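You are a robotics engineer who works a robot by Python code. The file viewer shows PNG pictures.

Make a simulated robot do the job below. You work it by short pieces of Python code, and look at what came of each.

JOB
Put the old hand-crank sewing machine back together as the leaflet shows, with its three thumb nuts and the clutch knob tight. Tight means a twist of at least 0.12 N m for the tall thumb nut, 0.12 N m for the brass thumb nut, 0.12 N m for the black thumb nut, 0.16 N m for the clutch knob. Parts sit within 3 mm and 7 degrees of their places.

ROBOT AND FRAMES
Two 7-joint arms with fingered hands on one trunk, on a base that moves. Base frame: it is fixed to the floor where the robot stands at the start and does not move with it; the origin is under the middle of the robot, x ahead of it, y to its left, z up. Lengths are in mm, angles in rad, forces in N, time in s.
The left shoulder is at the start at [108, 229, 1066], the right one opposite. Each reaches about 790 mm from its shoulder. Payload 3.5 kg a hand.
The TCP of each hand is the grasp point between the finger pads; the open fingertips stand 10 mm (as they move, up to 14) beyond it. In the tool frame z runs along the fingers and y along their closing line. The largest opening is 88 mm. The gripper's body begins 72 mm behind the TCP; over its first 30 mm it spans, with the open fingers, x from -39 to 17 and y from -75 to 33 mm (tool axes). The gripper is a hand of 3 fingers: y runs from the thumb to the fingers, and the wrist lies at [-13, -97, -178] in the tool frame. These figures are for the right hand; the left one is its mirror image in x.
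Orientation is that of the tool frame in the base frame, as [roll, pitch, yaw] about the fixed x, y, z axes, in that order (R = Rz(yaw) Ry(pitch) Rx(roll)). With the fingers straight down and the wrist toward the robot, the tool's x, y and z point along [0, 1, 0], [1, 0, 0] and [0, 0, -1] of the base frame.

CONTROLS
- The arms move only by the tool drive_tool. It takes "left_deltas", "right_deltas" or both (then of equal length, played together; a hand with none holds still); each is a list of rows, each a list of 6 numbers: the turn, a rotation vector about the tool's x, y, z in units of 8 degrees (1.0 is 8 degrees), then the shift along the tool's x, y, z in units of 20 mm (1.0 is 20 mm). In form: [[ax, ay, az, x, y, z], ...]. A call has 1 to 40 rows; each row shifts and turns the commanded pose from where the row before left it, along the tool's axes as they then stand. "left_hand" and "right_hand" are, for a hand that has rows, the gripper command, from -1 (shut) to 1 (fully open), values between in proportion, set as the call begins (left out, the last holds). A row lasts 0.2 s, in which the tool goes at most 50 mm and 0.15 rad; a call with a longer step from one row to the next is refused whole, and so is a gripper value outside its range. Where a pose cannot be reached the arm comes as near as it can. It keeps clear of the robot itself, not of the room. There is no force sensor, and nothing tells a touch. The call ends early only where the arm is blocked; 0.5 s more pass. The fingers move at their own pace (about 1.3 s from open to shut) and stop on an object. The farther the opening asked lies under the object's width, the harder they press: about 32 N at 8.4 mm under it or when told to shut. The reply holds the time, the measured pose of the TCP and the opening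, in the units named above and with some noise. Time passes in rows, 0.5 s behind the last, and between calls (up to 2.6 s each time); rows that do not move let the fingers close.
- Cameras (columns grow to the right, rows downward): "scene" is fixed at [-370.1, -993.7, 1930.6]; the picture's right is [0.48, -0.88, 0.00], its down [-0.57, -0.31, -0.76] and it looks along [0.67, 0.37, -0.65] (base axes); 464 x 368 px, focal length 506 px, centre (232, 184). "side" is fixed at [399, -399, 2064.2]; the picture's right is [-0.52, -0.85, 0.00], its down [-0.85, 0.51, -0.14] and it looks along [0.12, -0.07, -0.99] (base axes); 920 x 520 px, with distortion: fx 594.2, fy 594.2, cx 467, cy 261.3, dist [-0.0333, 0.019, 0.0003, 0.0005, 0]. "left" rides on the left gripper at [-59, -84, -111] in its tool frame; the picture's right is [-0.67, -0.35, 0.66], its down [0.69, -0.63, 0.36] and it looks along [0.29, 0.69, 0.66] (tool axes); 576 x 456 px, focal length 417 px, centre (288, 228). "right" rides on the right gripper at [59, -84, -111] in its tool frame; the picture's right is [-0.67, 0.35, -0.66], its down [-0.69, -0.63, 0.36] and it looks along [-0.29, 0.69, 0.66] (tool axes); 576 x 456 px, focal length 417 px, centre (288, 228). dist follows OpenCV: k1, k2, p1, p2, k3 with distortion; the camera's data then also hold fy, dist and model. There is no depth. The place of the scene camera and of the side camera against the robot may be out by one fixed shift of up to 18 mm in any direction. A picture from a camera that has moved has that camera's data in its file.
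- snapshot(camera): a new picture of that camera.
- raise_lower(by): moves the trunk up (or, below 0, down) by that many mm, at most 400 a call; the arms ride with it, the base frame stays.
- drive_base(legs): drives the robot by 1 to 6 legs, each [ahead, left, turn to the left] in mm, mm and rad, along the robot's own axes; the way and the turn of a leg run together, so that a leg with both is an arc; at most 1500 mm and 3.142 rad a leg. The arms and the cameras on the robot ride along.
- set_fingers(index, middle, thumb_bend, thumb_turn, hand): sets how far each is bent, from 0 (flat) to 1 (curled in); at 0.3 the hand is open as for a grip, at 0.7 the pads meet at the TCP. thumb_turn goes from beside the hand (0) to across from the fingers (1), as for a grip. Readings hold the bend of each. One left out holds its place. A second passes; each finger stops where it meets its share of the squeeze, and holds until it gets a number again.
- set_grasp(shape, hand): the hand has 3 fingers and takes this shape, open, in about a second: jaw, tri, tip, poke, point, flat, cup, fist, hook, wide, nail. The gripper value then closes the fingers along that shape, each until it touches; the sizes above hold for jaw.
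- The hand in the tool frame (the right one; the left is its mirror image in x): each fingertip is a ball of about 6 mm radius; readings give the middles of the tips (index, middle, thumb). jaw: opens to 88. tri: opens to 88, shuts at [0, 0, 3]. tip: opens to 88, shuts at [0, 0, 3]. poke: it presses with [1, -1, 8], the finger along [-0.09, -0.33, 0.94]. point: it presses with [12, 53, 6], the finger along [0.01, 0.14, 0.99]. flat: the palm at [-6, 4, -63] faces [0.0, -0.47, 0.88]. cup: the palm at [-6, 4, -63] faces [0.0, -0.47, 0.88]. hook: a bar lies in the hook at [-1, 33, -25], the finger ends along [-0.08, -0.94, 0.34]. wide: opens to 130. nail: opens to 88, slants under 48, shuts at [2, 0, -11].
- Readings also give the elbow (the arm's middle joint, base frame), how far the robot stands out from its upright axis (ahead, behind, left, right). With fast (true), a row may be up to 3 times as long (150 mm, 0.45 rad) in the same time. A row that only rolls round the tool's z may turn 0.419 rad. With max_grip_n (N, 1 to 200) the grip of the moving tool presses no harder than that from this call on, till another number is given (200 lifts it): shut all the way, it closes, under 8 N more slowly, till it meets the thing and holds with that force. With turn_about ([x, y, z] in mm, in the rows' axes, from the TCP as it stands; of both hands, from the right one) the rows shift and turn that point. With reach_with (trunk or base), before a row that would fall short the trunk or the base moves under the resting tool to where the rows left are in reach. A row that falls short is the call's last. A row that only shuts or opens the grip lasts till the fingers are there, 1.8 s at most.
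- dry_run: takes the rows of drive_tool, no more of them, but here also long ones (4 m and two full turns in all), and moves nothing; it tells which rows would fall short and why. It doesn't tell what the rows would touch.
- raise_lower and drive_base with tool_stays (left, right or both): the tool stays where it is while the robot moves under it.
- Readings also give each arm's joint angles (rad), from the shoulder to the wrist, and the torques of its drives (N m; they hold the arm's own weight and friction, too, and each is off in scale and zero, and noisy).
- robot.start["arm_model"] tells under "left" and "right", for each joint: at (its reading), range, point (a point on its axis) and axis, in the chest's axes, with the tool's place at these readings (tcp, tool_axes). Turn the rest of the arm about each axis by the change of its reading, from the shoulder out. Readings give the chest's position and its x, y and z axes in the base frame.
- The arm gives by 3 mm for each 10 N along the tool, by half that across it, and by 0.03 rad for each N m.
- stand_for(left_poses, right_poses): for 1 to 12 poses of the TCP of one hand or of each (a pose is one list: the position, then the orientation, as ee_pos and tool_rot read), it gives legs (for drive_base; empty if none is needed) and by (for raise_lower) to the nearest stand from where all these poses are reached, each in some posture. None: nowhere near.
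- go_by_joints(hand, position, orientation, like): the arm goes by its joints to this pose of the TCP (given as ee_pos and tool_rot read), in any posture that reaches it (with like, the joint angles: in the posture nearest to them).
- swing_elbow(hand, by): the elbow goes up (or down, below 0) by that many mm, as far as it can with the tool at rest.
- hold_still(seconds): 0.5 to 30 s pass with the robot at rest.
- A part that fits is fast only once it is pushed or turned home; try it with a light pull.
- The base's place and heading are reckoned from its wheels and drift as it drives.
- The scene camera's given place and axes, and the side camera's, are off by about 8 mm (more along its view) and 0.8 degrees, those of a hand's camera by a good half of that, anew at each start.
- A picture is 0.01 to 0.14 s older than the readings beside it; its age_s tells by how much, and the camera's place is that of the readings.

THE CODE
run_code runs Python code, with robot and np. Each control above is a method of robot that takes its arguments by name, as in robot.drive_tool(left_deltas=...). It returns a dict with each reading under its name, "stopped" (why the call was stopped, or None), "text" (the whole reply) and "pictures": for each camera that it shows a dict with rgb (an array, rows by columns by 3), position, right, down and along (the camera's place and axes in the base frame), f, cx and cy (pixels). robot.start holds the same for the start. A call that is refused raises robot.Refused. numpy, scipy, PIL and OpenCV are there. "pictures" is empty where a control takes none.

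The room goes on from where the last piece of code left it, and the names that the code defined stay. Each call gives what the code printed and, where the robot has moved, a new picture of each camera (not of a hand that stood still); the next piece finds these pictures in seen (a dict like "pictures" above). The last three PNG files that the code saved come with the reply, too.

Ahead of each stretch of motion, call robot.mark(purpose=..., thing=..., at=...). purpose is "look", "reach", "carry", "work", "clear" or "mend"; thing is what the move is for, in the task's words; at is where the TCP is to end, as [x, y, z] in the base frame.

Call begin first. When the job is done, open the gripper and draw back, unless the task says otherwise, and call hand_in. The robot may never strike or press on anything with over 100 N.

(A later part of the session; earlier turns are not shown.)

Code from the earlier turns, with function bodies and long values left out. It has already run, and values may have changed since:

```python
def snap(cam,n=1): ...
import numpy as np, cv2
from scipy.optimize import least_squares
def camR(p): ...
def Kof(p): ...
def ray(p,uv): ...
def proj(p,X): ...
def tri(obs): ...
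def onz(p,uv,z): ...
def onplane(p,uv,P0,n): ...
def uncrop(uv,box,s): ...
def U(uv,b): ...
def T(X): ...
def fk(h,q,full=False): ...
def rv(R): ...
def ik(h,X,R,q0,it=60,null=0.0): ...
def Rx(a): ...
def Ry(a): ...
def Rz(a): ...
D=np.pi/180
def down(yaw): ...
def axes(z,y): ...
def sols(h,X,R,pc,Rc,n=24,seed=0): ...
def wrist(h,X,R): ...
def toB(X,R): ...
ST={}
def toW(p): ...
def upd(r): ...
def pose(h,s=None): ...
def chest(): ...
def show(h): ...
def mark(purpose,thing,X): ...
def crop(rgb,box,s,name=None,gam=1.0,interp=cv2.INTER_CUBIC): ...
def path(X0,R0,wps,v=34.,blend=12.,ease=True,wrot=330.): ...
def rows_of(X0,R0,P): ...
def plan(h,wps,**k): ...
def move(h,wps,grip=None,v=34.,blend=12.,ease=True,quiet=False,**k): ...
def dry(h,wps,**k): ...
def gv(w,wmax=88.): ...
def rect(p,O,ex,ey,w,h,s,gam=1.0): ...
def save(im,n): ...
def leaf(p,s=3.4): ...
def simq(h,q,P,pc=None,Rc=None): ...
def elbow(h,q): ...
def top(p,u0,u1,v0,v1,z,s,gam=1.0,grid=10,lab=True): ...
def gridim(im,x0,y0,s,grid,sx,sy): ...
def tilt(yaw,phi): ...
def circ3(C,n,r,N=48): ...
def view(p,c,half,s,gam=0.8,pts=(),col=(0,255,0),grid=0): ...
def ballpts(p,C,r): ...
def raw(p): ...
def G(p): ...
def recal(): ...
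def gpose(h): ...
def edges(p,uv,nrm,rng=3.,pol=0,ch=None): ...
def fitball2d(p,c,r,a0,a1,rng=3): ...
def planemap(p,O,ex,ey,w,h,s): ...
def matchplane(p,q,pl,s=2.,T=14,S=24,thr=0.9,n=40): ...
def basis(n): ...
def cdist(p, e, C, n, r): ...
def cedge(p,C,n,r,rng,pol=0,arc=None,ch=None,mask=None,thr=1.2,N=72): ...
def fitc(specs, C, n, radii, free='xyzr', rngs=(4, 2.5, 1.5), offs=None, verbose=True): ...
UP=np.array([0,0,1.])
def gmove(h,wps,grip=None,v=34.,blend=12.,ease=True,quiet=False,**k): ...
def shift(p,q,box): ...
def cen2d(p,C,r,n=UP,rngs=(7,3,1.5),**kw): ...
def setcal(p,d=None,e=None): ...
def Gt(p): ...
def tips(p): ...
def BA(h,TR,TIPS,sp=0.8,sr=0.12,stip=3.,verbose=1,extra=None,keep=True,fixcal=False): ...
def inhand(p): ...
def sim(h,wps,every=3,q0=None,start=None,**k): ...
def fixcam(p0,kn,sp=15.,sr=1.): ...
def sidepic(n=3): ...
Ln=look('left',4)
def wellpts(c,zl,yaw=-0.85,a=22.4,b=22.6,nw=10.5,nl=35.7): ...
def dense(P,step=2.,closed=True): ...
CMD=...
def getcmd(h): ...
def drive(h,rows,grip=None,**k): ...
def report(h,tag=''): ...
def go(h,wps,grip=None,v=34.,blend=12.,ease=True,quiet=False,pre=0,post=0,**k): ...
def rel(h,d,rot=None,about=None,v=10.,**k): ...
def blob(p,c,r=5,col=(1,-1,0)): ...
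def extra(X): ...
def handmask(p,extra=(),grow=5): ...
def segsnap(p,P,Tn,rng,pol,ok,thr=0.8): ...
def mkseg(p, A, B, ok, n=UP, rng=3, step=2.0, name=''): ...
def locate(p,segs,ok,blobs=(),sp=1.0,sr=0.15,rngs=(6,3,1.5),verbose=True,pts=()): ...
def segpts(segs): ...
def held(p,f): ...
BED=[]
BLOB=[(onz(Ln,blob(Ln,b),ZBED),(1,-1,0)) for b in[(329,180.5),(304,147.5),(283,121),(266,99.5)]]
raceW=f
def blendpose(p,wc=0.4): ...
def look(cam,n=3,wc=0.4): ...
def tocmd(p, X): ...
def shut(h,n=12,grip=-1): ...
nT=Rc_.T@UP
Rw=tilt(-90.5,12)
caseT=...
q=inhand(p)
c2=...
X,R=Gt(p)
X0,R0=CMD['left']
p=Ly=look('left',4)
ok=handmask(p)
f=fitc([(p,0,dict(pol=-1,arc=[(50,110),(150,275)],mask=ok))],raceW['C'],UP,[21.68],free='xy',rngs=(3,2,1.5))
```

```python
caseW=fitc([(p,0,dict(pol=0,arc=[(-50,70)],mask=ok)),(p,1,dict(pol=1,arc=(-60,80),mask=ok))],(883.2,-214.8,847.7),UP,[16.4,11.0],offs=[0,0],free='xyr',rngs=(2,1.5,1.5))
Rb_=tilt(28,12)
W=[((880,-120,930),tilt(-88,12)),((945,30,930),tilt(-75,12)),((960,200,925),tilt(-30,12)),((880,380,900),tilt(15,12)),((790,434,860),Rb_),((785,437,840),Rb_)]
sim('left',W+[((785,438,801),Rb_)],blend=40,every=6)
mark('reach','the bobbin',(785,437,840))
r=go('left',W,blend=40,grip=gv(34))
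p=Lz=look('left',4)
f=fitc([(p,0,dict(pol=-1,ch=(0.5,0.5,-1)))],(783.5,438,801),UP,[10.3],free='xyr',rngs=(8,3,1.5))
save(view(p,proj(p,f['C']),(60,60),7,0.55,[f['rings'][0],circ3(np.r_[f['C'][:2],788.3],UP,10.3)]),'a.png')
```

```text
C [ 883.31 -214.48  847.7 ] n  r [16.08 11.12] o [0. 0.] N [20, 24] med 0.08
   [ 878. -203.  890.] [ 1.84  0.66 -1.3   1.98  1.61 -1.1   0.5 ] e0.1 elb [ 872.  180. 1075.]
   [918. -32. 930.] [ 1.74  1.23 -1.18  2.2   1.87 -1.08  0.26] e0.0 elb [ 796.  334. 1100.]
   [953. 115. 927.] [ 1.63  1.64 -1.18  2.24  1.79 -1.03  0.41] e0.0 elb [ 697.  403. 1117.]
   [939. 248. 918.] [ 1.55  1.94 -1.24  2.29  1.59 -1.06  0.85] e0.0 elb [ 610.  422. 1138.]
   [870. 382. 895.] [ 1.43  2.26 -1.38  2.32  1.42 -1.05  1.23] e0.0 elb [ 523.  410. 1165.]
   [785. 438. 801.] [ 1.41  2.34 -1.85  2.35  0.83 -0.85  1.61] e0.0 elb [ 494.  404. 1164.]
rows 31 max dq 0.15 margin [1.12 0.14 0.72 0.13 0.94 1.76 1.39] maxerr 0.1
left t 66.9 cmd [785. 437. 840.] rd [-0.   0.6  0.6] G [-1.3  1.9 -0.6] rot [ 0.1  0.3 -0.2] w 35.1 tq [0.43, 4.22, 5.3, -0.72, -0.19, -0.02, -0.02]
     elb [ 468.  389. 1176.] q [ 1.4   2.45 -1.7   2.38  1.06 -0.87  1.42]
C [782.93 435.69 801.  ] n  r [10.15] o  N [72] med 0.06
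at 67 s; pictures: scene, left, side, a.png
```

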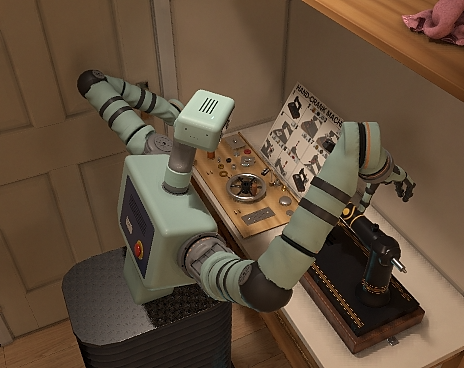

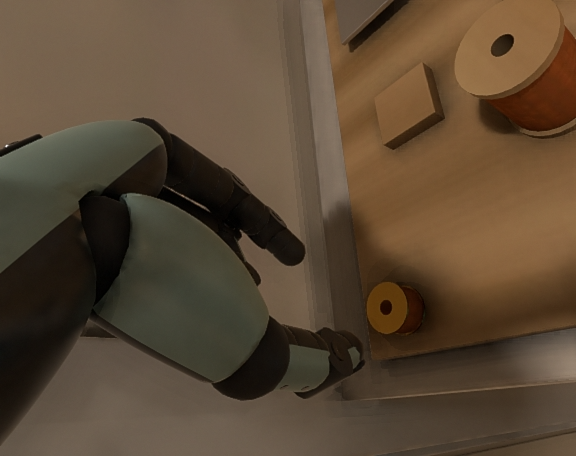

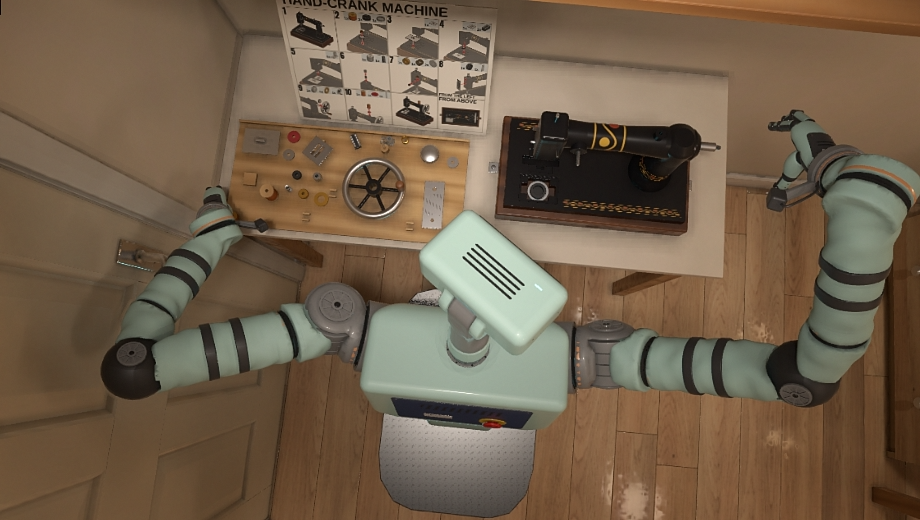

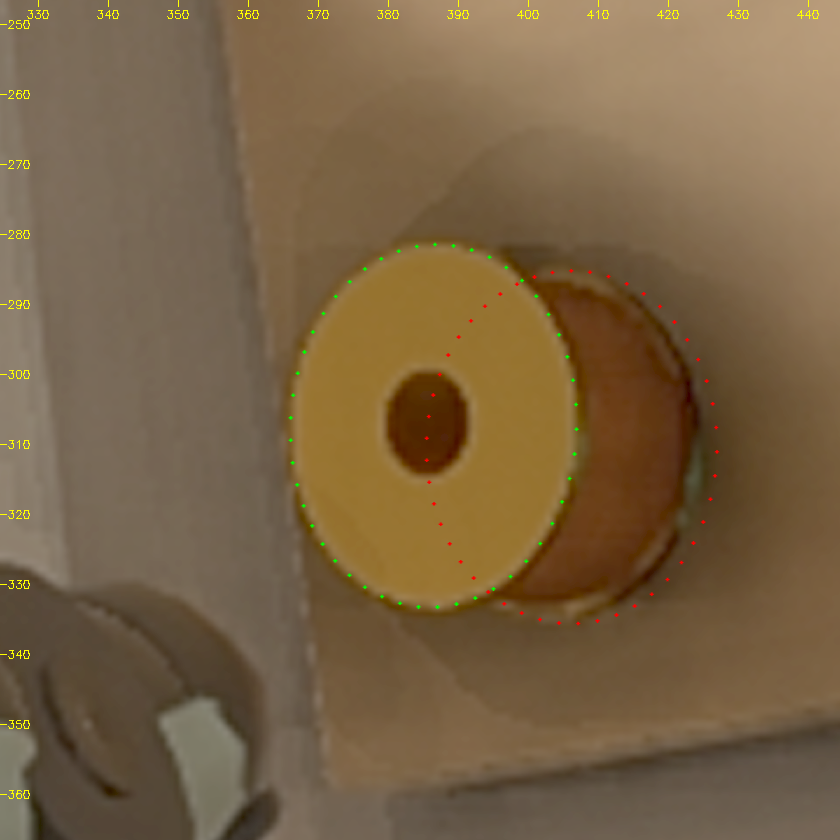

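```python
f=fitc([(p,0,dict(pol=-1,ch=(0.5,0.5,-1)))],(783.2,437,799.6),UP,[10.3],free='xyr',rngs=(3,1.5))
Pg=np.r_[f['C'][:2],796.8]
mark('reach','the bobbin',Pg+[0,0,3])
r=go('left',[(tocmd(p,Pg-2.8*Rb_[:,2]),Rb_)],v=14)
r=shut('left',10)
mark('carry','the bobbin into the bobbin case',(883,-216,868))
r=rel('left',(0,0,30),v=14)
p=look('left',3);q=inhand(p);nT=Rb_.T@UP
f=fitc([(q,0,dict(pol=-1,ch=(0.5,0.5,-1),arc=[(170,200),(270,20)])),(q,1,dict(pol=1))],(0.3,-1,0.5),nT,[10.25,2.95],free='xzr',rngs=(6,3,1.5))
save(view(q,(320,295),(55,60),6,0.55,f['rings']),'a.png')
```

```text
C [783.32 436.76 799.6 ] n  r [10.25] o  N [72] med 0.06
left t 68.6 cmd [784.  435.5 799.5] rd [-0.8  0.3  0.4] G [-2.   2.   0.2] rot [ 0.2  0.3 -0.2] w 35.1 tq [1.05, 5.02, 4.8, 0.02, -0.27, 0.01, 0.04]
width 19.3 [[-1.3, 13.7, 3.0], [7.1, -3.1, -41.2], [-0.1, -13.8, 1.9]]
left t 71.3 cmd [784.  435.5 829.5] rd [-0.7  0.8  1.5] G [-0.8  0.5  0. ] rot [ 0.1  0.3 -0.2] w 19.9 tq [0.7, 5.35, 4.7, -0.64, -0.31, 0.09, 0.0]
C [-0.87 -1.   -2.48] n  r [9.97 2.93] o [0. 0.] N [20, 72] med 0.08
at 71 s; pictures: scene, left, side, a.png
```

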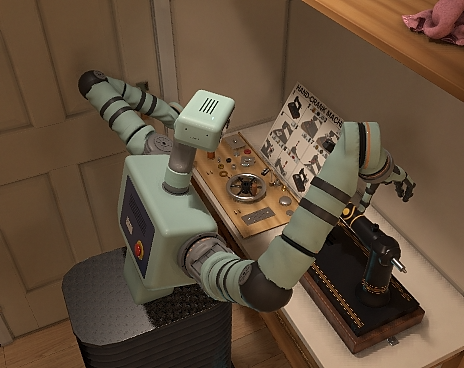

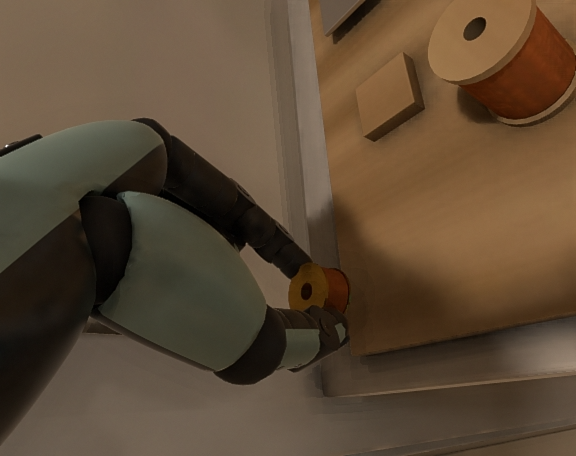

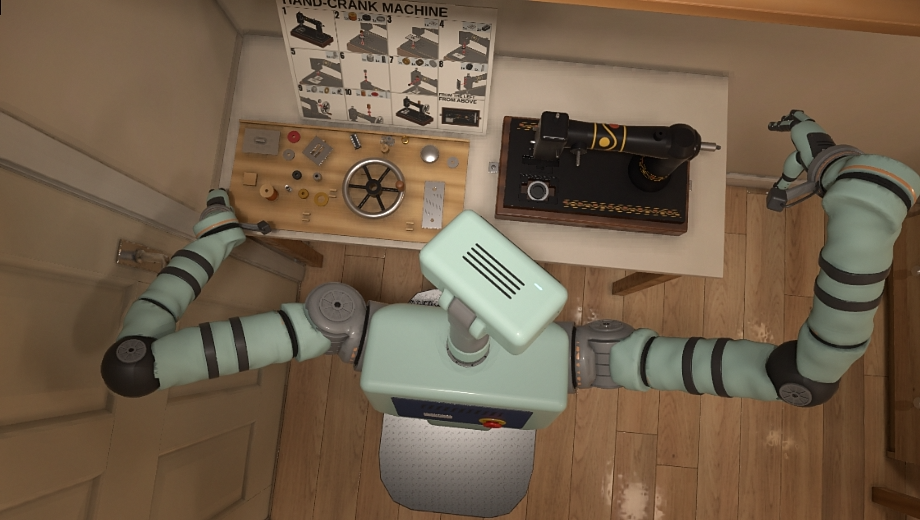

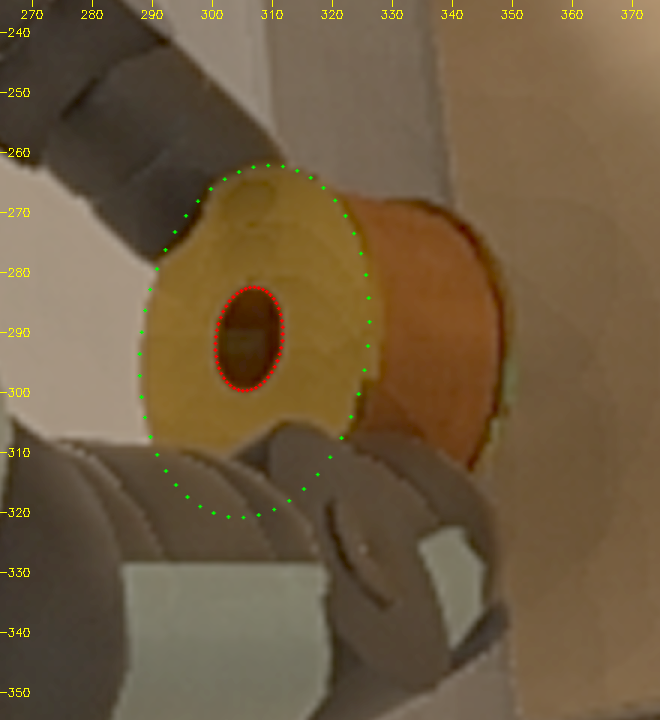

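```python
ZB=789.2
c0=Ln['position'].copy();k=1.013
sc=lambda X:c0+(np.array(X)-c0)*k
BED=[(sc(a),sc(b),s) for a,b,s in BED];BLOB=[(sc(X),c) for X,c in BLOB];ZBED=BED[0][0][2];ZL=sc((884,-215,853.7))[2];WELL=sc((884.3,-215.1,853.7));print(ZBED,WELL)
ok=handmask(Ly);locate(Ly,BED,ok,BLOB,sp=0.6,sr=0.1)
caseW=fitc([(Ly,0,dict(pol=0,arc=[(-50,70)],mask=ok)),(Ly,1,dict(pol=1,arc=(-60,80),mask=ok))],(884.6,-216,845.9),UP,[16.3,11.2],offs=[0,0],free='xyr',rngs=(3,1.5,1.5))
r=go('left',[((800,428,875),Rb_),((880,380,905),tilt(15,12)),((960,200,925),tilt(-30,12)),((945,30,930),tilt(-75,12)),((880,-120,930),tilt(-88,12)),((881,-200,895),Rw),((883.3,-216.6,864),Rw)],blend=30)
p=L1=look('left',4);q=inhand(p);print(ST['left_fingertips'])
bobT=fitc([(q,0,dict(pol=-1,ch=(0.5,0.5,-1),arc=[(170,200),(270,20)])),(q,1,dict(pol=1)),(q,2,dict(pol=0,arc=(-50,20)))],(0.2,0.4,-0.6),nT,[10.17,2.97,10.17],offs=[0,0,-11.3],free='xzr',rngs=(3,1.5,1.5))
ok=handmask(p,[held(p,bobT)]);locate(p,BED,ok,BLOB,sp=0.6,sr=0.1)
X,R=Gt(p);print('bobbin top',X+R@bobT['C'])
save(view(p,(330,295),(65,70),6,0.42,[held(p,bobT)[::2],np.concatenate(caseW['rings'])]),'a.png')
```

```text
854.1544070148087 [ 885.28 -216.23  852.03]
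locate: segs 8 blobs 4 med 0.13 e [ 0.03  0.69 -0.85  0.07 -0.03 -0.02] Gt [ 877.59 -210.72  885.97] Gt-cmd [ 0.54  0.78 -0.53]
C [ 884.31 -215.63  845.9 ] n  r [16.3  11.27] o [0. 0.] N [20, 24] med 0.08
left t 78.3 cmd [ 883.3 -216.6  864. ] rd [ 0.5 -0.2 -0.3] G [0.3 0.2 0.1] rot [-0.2 -0.1  0.1] w 17.1 tq [11.1, 4.06, 7.28, 0.47, -0.1, 0.28, 0.0]
     elb [ 874.  170. 1049.] q [ 1.79  0.6  -1.31  1.94  1.53 -1.09  0.5 ]
[[-0.8, 14.0, 2.2], [6.9, -2.2, -48.0], [-0.1, -13.8, 1.9]]
C [-0.12  0.4  -0.02] n  r [10.26  3.    9.86] o [  0.    0.  -11.3] N [26, 72, 11] med 0.07
locate: segs 8 blobs 4 med 0.3 e [-0.18  0.35 -0.48  0.07 -0.04 -0.03] Gt [ 883.79 -215.94  864.2 ] Gt-cmd [0.49 0.66 0.2 ]
bobbin top [ 883.67 -216.33  864.19]
at 78 s; pictures: scene, left, side, a.png
```

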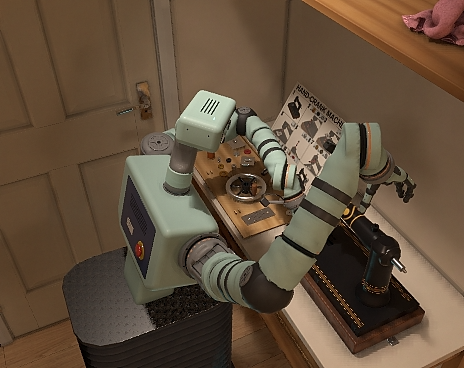

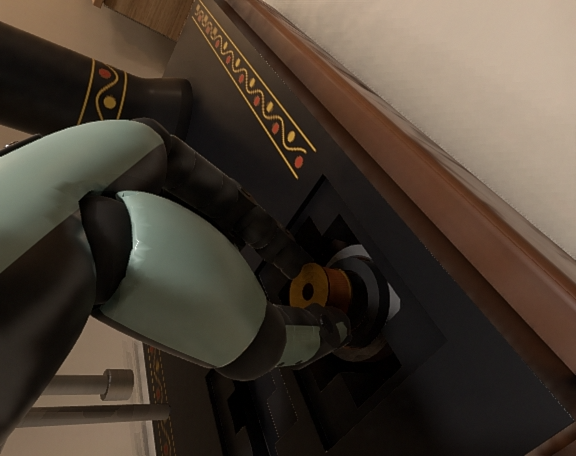

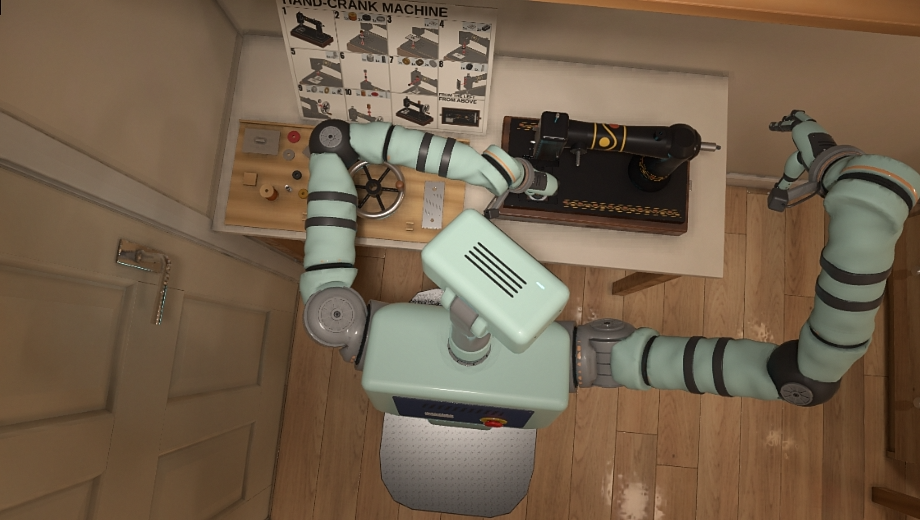

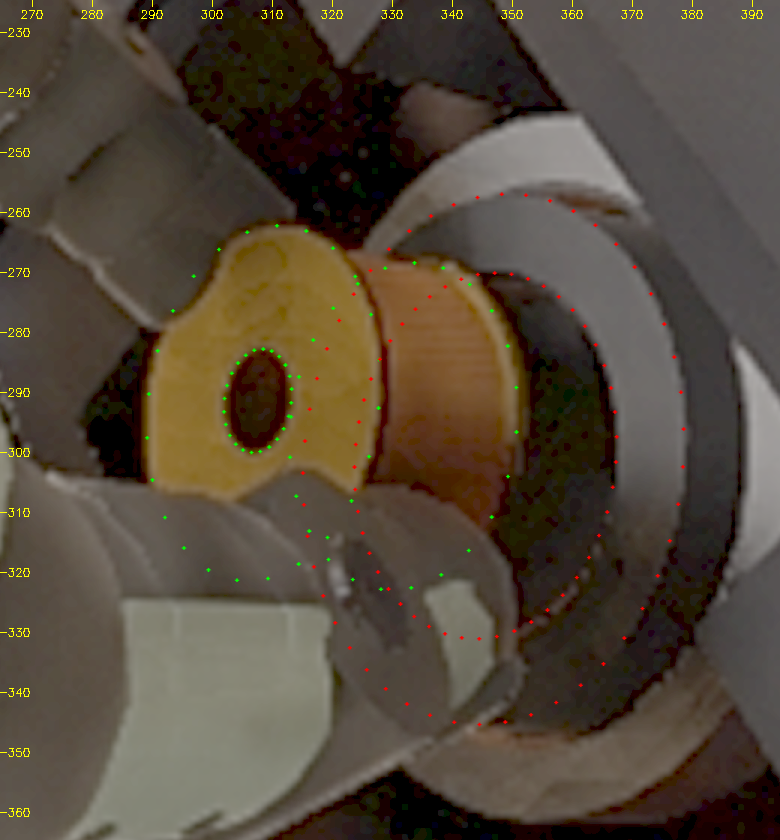

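```python
X0=CMD['left'][0]
r=go('left',[(X0+[0.9,0.3,-4.5],None),(X0+[0.9,0.3,-9.8],None)],v=3.5,blend=0)
p=L2=look('left',4,wc=0.2);q=inhand(p);print(ST['left_fingertips'])
b2=fitc([(q,0,dict(pol=-1,ch=(0.5,0.5,-1),arc=[(170,200),(270,20)])),(q,1,dict(pol=1))],bobT['C'],nT,[10.26,3.0,10.26],offs=[0,0,-11.3],free='xz',rngs=(3,1.5,1.5))
ok=handmask(p,[held(p,b2)]);locate(p,BED,ok,BLOB,sp=0.6,sr=0.1)
X,R=Gt(p);print('bobbin top',X+R@b2['C'])
save(view(p,(325,295),(55,60),7,0.42,[held(p,b2)[::3],np.concatenate(caseW['rings'])[::2]]),'a.png')
```

```text
left t 79.5 cmd [ 884.2 -216.3  854.2] rd [1.3 0.  0.1] G [0.8 1.8 0.9] rot [-0.2 -0.1  0.1] w 17.1 tq [10.23, 4.07, 5.84, 0.31, 0.08, 0.07, -0.03]
[[-0.8, 14.0, 2.2], [6.9, -2.2, -48.0], [-0.1, -13.8, 1.9]]
C [ 0.45  0.4  -0.4 ] n  r [10.26  3.   10.26] o [  0.    0.  -11.3] N [9, 53] med 0.36
locate: segs 7 blobs 4 med 0.3 e [-0.01  0.05 -0.37  0.07 -0.04 -0.02] Gt [ 885.02 -215.1   854.72] Gt-cmd [0.82 1.2  0.52]
bobbin top [ 885.37 -215.5   855.21]
at 79 s; pictures: scene, left, side, a.png
```

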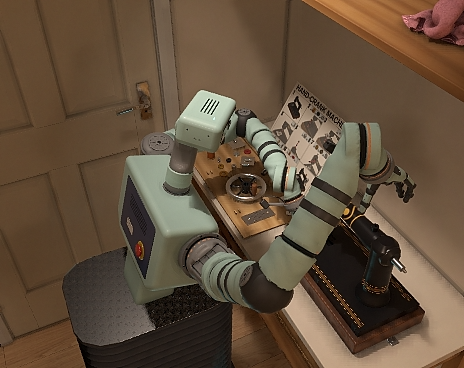

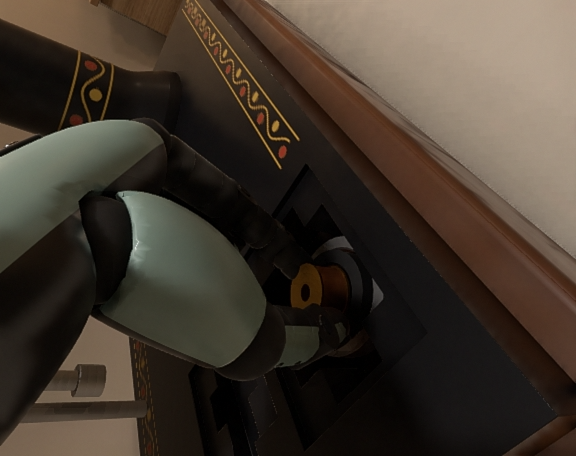

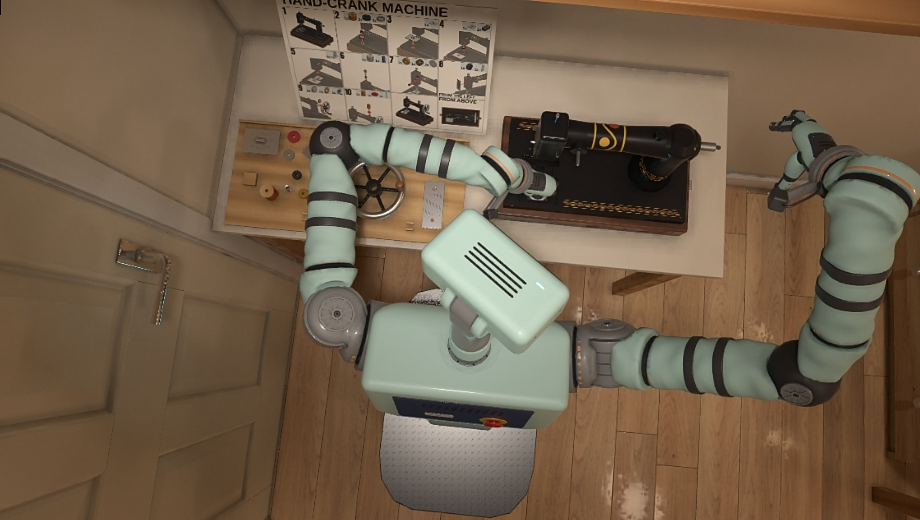

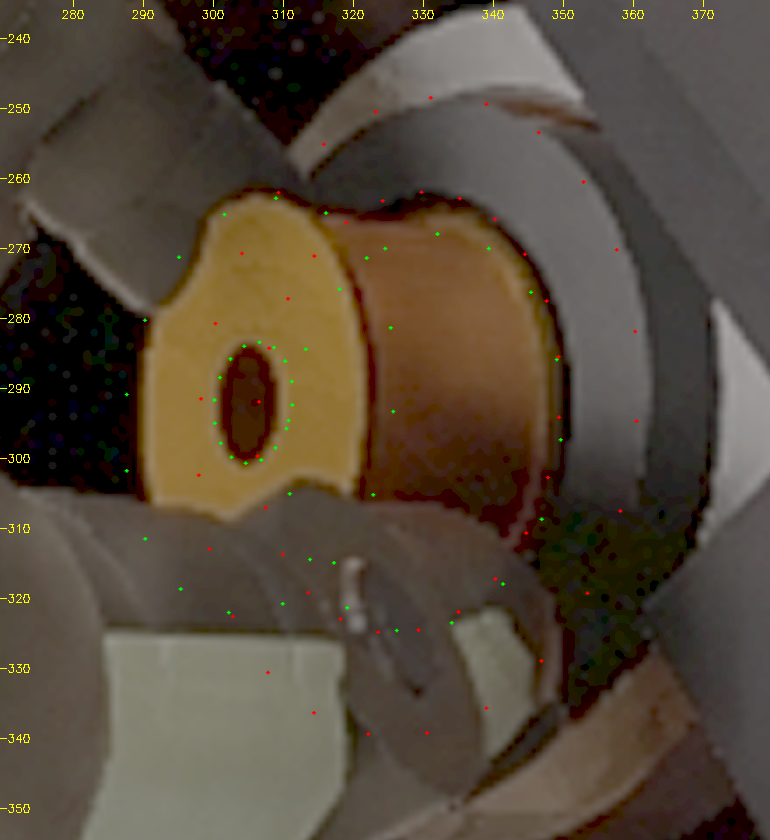

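```python
X0,R0=CMD['left']
r=go('left',[(X0+[1.6,-0.3,0],None),(X0+[1.6,-0.3,-0.6],None)],v=1.2,blend=0)
p=L3=look('left',4,wc=0.2);q=inhand(p)
b2=fitc([(q,0,dict(pol=-1,ch=(0.5,0.5,-1),arc=[(170,200),(270,20)])),(q,1,dict(pol=1))],bobT['C']+[1,0,0],Ry(-13*D)@nT if (Ry(-13*D)@nT)[0]>nT[0] else Ry(13*D)@nT,[10.26,3.0,10.26],offs=[0,0,-11.3],free='xzn',rngs=(3,2,1.5))
ok=handmask(p,[held(p,b2)]);locate(p,BED,ok,BLOB,sp=0.6,sr=0.1)
X,R=Gt(p);print('bobbin top',X+R@b2['C'],R@b2['n'])
save(view(p,(325,295),(55,60),7,0.42,[held(p,b2)[::3]]),'a.png')
```

```text
left t 80.4 cmd [ 885.8 -216.6  853.6] rd [ 0.2  1.6 -0.3] G [-0.   0.4 -0.5] rot [-0.3 -0.1  0.1] w 18.7 tq [9.3, 3.4, 3.98, 0.11, 0.19, -0.27, -0.05]
C [ 0.    0.4  -0.81] n [0.285, 0.027, -0.958] r [10.26  3.   10.26] o [  0.    0.  -11.3] N [26, 72] med 0.06
locate: segs 8 blobs 4 med 0.31 e [-0.61  0.16 -1.    0.03 -0.01 -0.05] Gt [ 885.92 -215.14  854.28] Gt-cmd [0.12 1.46 0.68]
bobbin top [ 885.75 -215.53  855.08] [ 0.08 -0.02  1.  ]
at 81 s; pictures: scene, side, a.png
```

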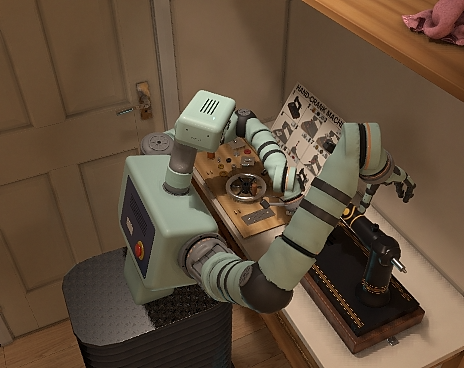

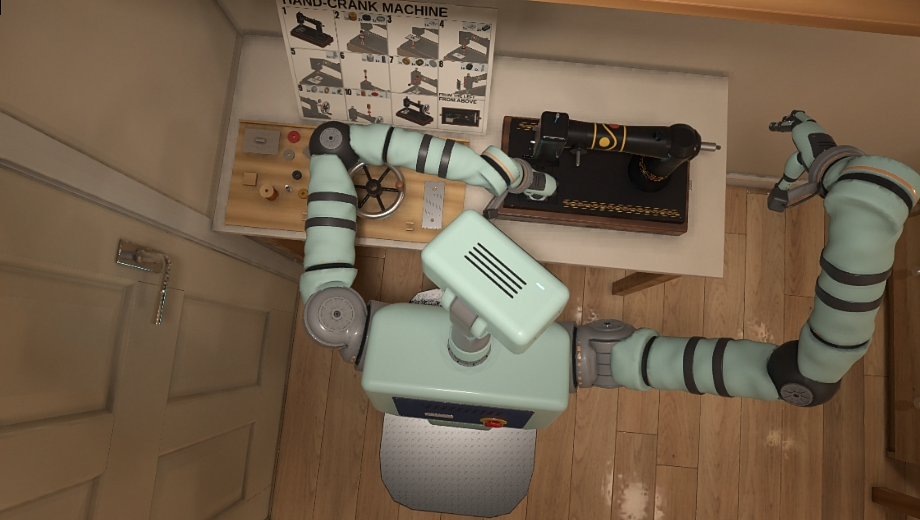

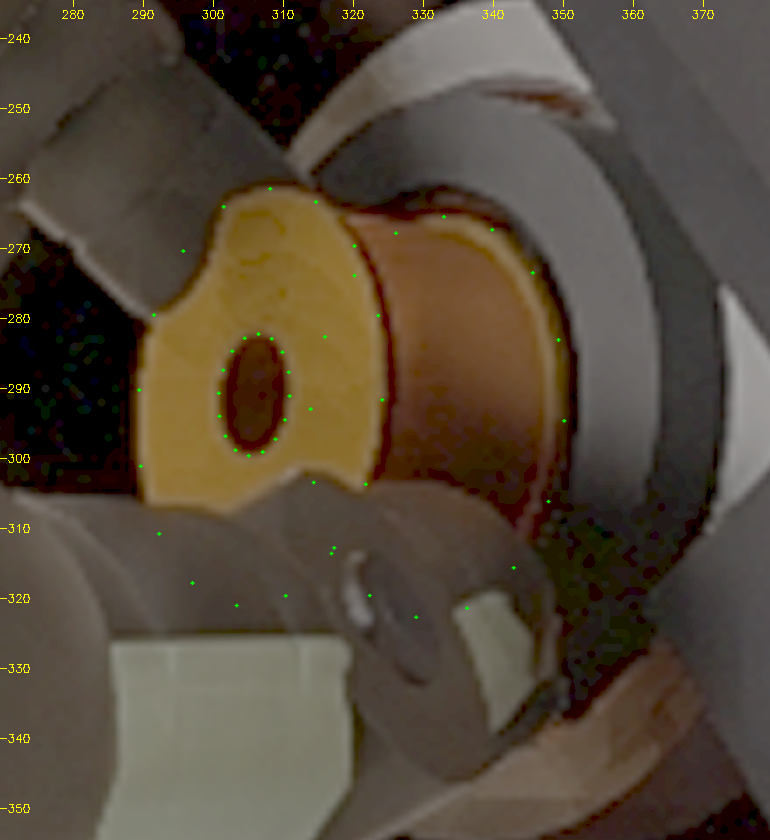

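```python
mark('clear','the bobbin',(878,-210,885))
X0,R0=CMD['left']
r=drive('left',rows_of(X0,R0,[(X0+[-0.4,0,z],R0) for z in(0.8,1,1.5,2.5)]),gv(29));report('left')
r=go('left',[(CMD['left'][0]+[0,0,12],None),(CMD['left'][0]+[-7,7,30],None)],v=14)
p=L4=look('left',4);ok=handmask(p);locate(p,BED,ok,BLOB,sp=0.6,sr=0.1)
f=fitc([(p,0,dict(pol=-1,ch=(0.5,0.5,-1),mask=ok)),(p,1,dict(pol=1))],(884.4,-215.7,851.2),UP,[10.2,3.0],free='xyzn',rngs=(6,3,1.5))
save(view(p,(365,300),(55,60),7,0.42,f['rings']+[caseW['rings'][0]]),'a.png')
```

```text
left t 82.6 cmd [ 885.4 -216.6  856.1] rd [-0.4 -0.7 -0.7] G [-0.6  1.2 -1.3] rot [-0.1 -0.1  0.1] w 30.4 tq [11.67, 3.09, 7.27, 0.21, -0.04, 0.29, -0.02]
left t 83.8 cmd [ 878.4 -209.6  886.1] rd [ 0.2  0.7 -1.6] G [ 1.8  2.3 -1.2] rot [-0.1 -0.1  0.1] w 30.5 tq [11.54, 4.54, 7.07, 0.26, -0.03, 0.22, 0.07]
locate: segs 8 blobs 4 med 0.15 e [ 0.2   0.58 -0.72  0.05  0.02  0.05] Gt [ 879.12 -207.7   885.43] Gt-cmd [ 0.72  1.9  -0.67]
C [ 884.43 -215.1   850.54] n [-0.001, 0.01, 1.0] r [10.2  3. ] o [0. 0.] N [53, 72] med 0.13
at 84 s; pictures: scene, left, side, a.png
```

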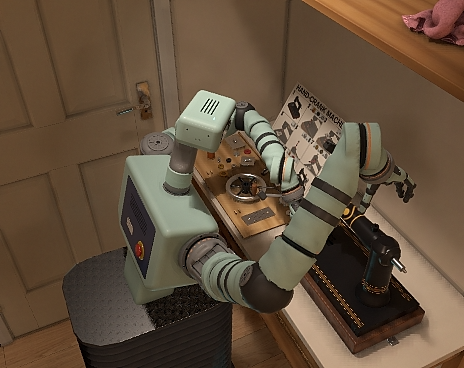

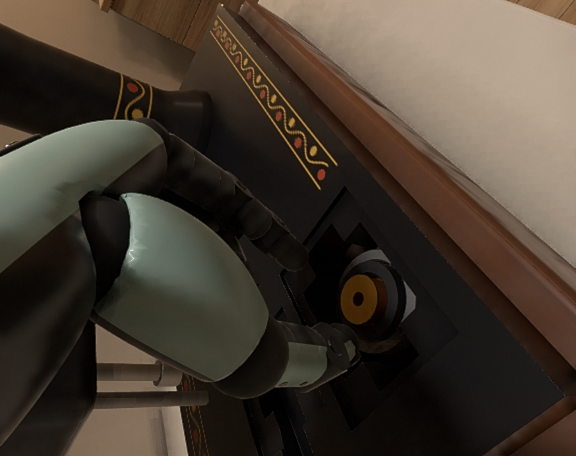

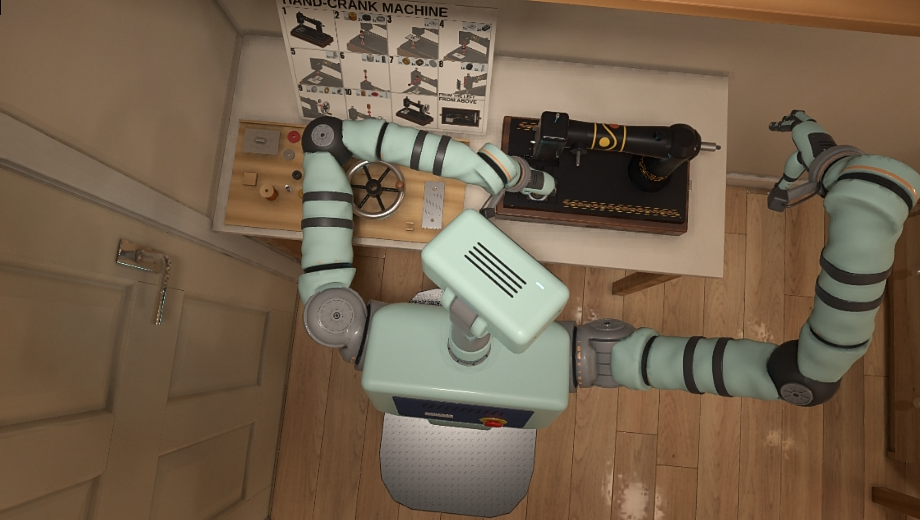

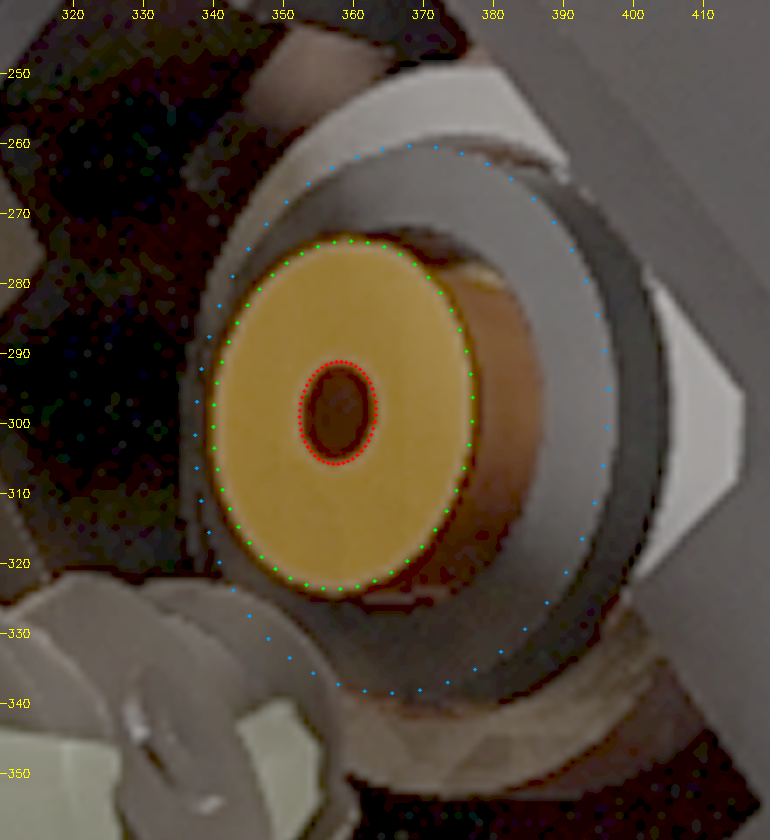

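```python
Rs=down(-0.5)
W=[((882,-120,930),tilt(-85,10)),((945,30,930),tilt(-65,6)),((965,200,915),tilt(-30,3)),((958,380,875),Rs),((958,400,848),Rs)]
sim('left',W+[((958,401,806),Rs)],blend=40,every=8)
mark('reach','the slide plate',(958,400,848))
r=go('left',W,blend=40)
r=upd(robot.set_grasp(shape='jaw',hand='left'))
p=L5=look('left',4)
def rectpts(c,a,b,yaw): return np.array([(-a,b,0),(a,b,0),(a,-b,0),(-a,-b,0)])@Rz(yaw*D).T+c
save(view(p,(370,300),(150,140),3.6,0.6,[dense(rectpts((959,400,798),28,40,-0.5),4)]),'a.png')
```

```text
[ 879. -200.  889.] [ 1.83  0.67 -1.28  1.99  1.61 -1.11  0.51] e0.1 elb [ 872.  184. 1070.]
   [942.  30. 929.] [ 1.69  1.4  -1.17  2.17  1.92 -1.08  0.36] e0.0 elb [ 759.  368. 1103.]
   [963. 261. 901.] [ 1.48  1.92 -1.26  2.09  1.81 -0.86  0.53] e0.0 elb [ 619.  423. 1132.]
   [958. 401. 806.] [ 1.28  1.94 -1.49  1.83  1.69 -0.47  0.45] e0.0 elb [ 610.  426. 1123.]
rows 24 max dq 0.11 margin [1.13 0.55 1.08 0.32 0.94 1.74 2.47] maxerr 0.1
left t 89.5 cmd [958. 400. 848.] rd [ 0.8 -1.2  0. ] G [ 1.2  0.7 -2.2] rot [-0.1  0.  -0.1] w 30.5 tq [4.64, 9.82, 6.56, -1.19, -0.03, 0.4, 0.03]
     elb [ 596.  427. 1137.] q [ 1.24  2.   -1.34  1.86  1.83 -0.59  0.41]
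at 91 s; pictures: scene, left, side, a.png
```

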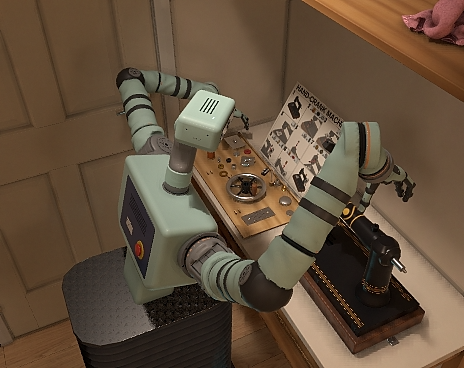

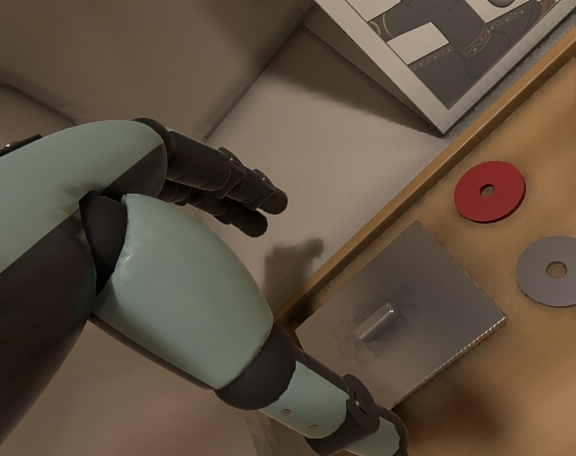

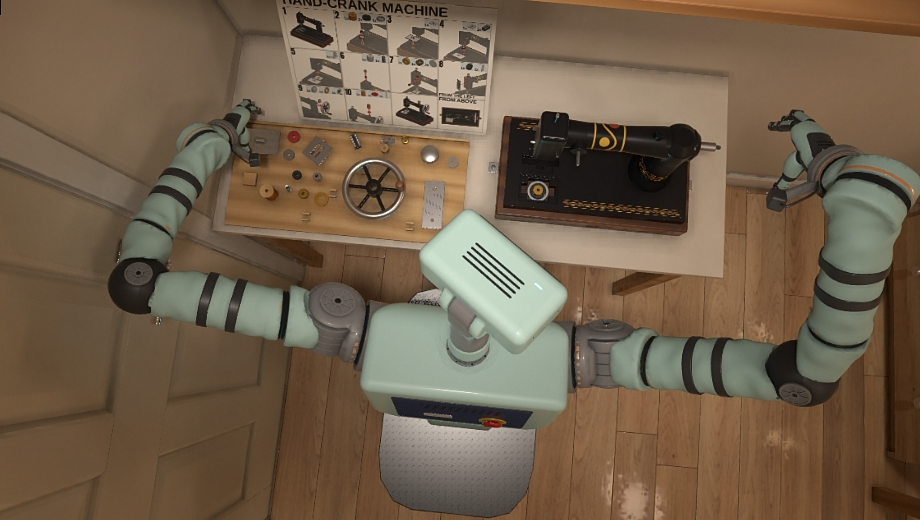

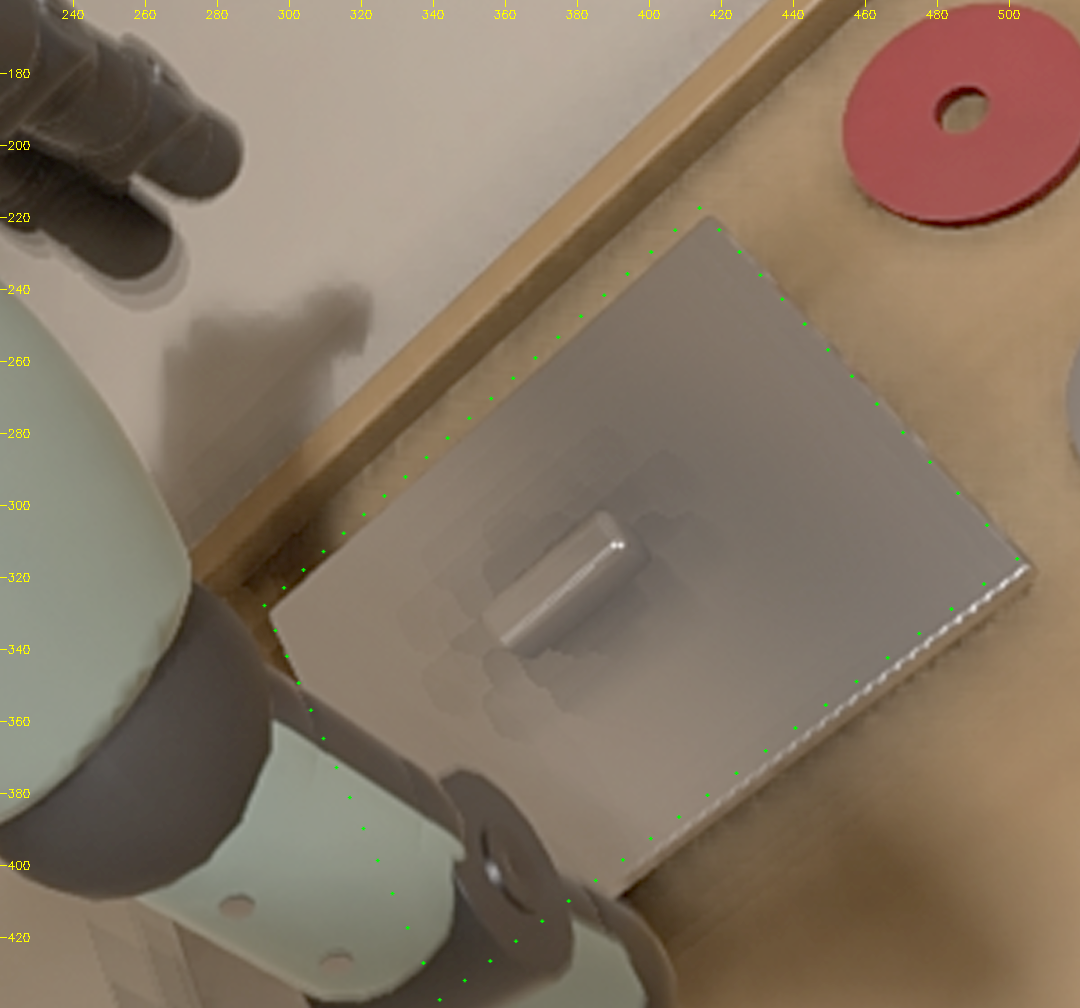

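```python
lib12=r'''
def fitm(pics,model,x0,free,rngs=(4,2.5,1.5),oks=None,verbose=True,prior=None,thr=0.8):
    # model(x)-> list of (A,B,pol) or per-picture lists via model(x,k)
    x=np.array(x0,float);fr=np.zeros(len(x),bool);fr[list(free)]=True;xs=x.copy()
    oks=oks or [lambda uv:np.ones(len(uv),bool)]*len(pics)
    for rng in rngs:
        O=[]
        for k,p in enumerate(pics):
            for j,(A,B,pol) in enumerate(model(x,k)):
                L=np.linalg.norm(B-A);t=np.linspace(0,1,max(4,int(L/1.5)));P=A+t[:,None]*(B-A)
                e,m=segsnap(p,P,(B-A)/L,rng,pol,oks[k],thr)
                if len(e): O.append((k,j,t[m],e))
        def res(y):
            z=x.copy();z[fr]=y;M=[model(z,k) for k in range(len(pics))];o=[]
            for k,j,t,e in O:
                A,B,_=M[k][j];a,b=proj(pics[k],[A,B]);d=(b-a)/np.linalg.norm(b-a);o.append(((e-a)[:,0]*d[1]-(e-a)[:,1]*d[0])/np.sqrt(max(1,len(e)/12)))
            o=np.concatenate(o)/0.3;o=np.sign(o)*np.sqrt(np.log1p(o*o))
            return np.r_[o,(z-xs)[fr]/(np.array(prior,float)[fr] if prior is not None else 50)]
        f=least_squares(res,x[fr]);x[fr]=f.x
    if verbose: print('fit',x.round(2),'N',[(k,j,len(t)) for k,j,t,e in O],'med',(0.3*np.median(np.abs(f.fun))).round(2))
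    return x
def rectsegs(c,R,a,b,pols=(0,0,0,0),inset=2.,dz=(0,0,0,0)):
    # sides: left(+y), back(+x), right(-y), front(-x) of a rectangle with axes R
    P=np.array([(-a,b,0),(a,b,0),(a,-b,0),(-a,-b,0)],float);out=[]
    for i in range(4):
        if pols[i] is None: continue
        A,B=P[i],P[(i+1)%4];d=(B-A)/np.linalg.norm(B-A);o=np.array([0,0,dz[i]])
        out.append((c+R@(A+inset*d+o),c+R@(B-inset*d+o),pols[i]))
    return out
def rectpts(c,a,b,yaw): return np.array([(-a,b,0),(a,b,0),(a,-b,0),(-a,-b,0)])@Rz(yaw*D).T+c
'''
open('lib12.py','w').write(lib12); exec(lib12)
p=L5
for nm,uv in[('BR',(417,218.8)),('BL',(294.2,329.6)),('FR',(506,316.3))]: print(nm,onz(p,uv,797.5))
for z in(803,804,805,806): print(z,[onz(p,uv,z).round(1)[:2].tolist() for uv in[(386.5,301.5),(393.5,311),(360,340),(353.3,331)]])
print('base',onz(p,(400.3,315.5),797.5),onz(p,(364,343),797.5))
def hole(p,z,c,r): return fitc([(p,0,{})],np.r_[c,z],UP,[r],free='xyr',rngs=(7,3,1.5))
felt=fitc([(p,0,dict(pol=-1,ch=(1,-1,0),arc=(150,330))),(p,1,dict(pol=1,ch=(1,-1,0),arc=(-20,130)))],np.r_[onz(p,(488,191),791.2)],UP,[14,3.2],free='xyr')
save(view(p,(380,320),(35,32),12,0.6),'a.png')
```

```text
BR [985.25 359.24 797.5 ]
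BL [986.36 439.85 797.5 ]
FR [929.6  359.66 797.5 ]
803 [[961.3, 390.8], [956.0, 390.6], [955.9, 409.8], [961.1, 410.3]]
804 [[960.8, 390.5], [955.5, 390.3], [955.4, 409.4], [960.6, 409.9]]
805 [[960.2, 390.2], [955.0, 390.1], [954.9, 408.9], [960.0, 409.5]]
806 [[959.6, 389.9], [954.4, 389.8], [954.3, 408.5], [959.4, 409.1]]
base [955.46 390.85 797.5 ] [956.61 411.07 797.5 ]
C [976.58 330.79 791.2 ] n  r [13.89  2.99] o [0. 0.] N [37, 28] med 0.05
at 91 s; pictures: a.png
```

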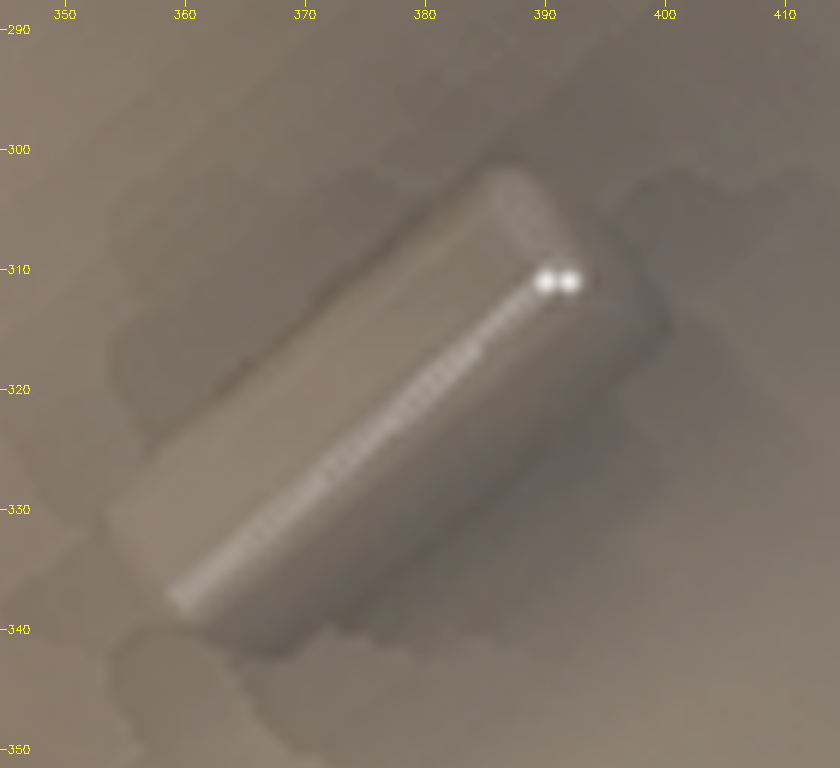

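```python
Rs=down(-0.7)
mark('reach','the slide plate',(958.2,397.8,806.5))
r=go('left',[(tocmd(p,(958.2,397.8,806.5)),Rs)],v=12,grip=gv(24))
print(ST['left_fingertips'])
r=shut('left',16)
report('left')
p=L6=look('left',2,wc=0.2)
mark('carry','the slide plate',(958,398,830))
r=rel('left',(0,0,20),v=8)
p=L7=look('left',4);print(ST['left_fingertips'])
save(np.hstack([view(q,(340,290),(130,120),3,0.55) for q in(L6,L7)]),'a.png')
```

```text
left t 92.3 cmd [957.6 398.  807.1] rd [-1.   0.1  0.3] G [-0.6  0.7  1.5] rot [ 0.  -0.   0.1] w 22.5 tq [4.23, 7.06, 4.32, -0.53, 0.04, 0.21, -0.02]
     elb [ 604.  426. 1124.] q [ 1.18  1.95 -1.38  1.85  1.69 -0.48  0.47]
[[-4.2, 14.2, 3.1], [9.4, 17.2, 2.6], [-0.1, -16.1, 2.7]]
width 12.8 [[-5.0, 8.2, 1.9], [8.6, 8.4, 0.2], [-0.5, -6.5, -0.6]]
left t 93.0 cmd [957.6 398.  807.1] rd [ 1.3 -0.9 -1.3] G [-0.1  0.6 -0.1] rot [-0.1 -0.2  0.1] w 12.8 tq [4.66, 8.61, 4.79, -0.76, 0.16, 0.04, -0.03]
left t 94.5 cmd [957.6 398.  827.1] rd [ 0.6  1.2 -0.6] G [-0.1  1.6 -1. ] rot [-0.1 -0.   0. ] w 0.0 tq [5.02, 10.49, 6.08, -1.26, 0.02, 0.38, 0.08]
[[-4.8, 4.5, 4.3], [9.1, 4.2, 4.0], [0.8, -5.3, 3.0]]
at 95 s; pictures: scene, left, side, a.png
```

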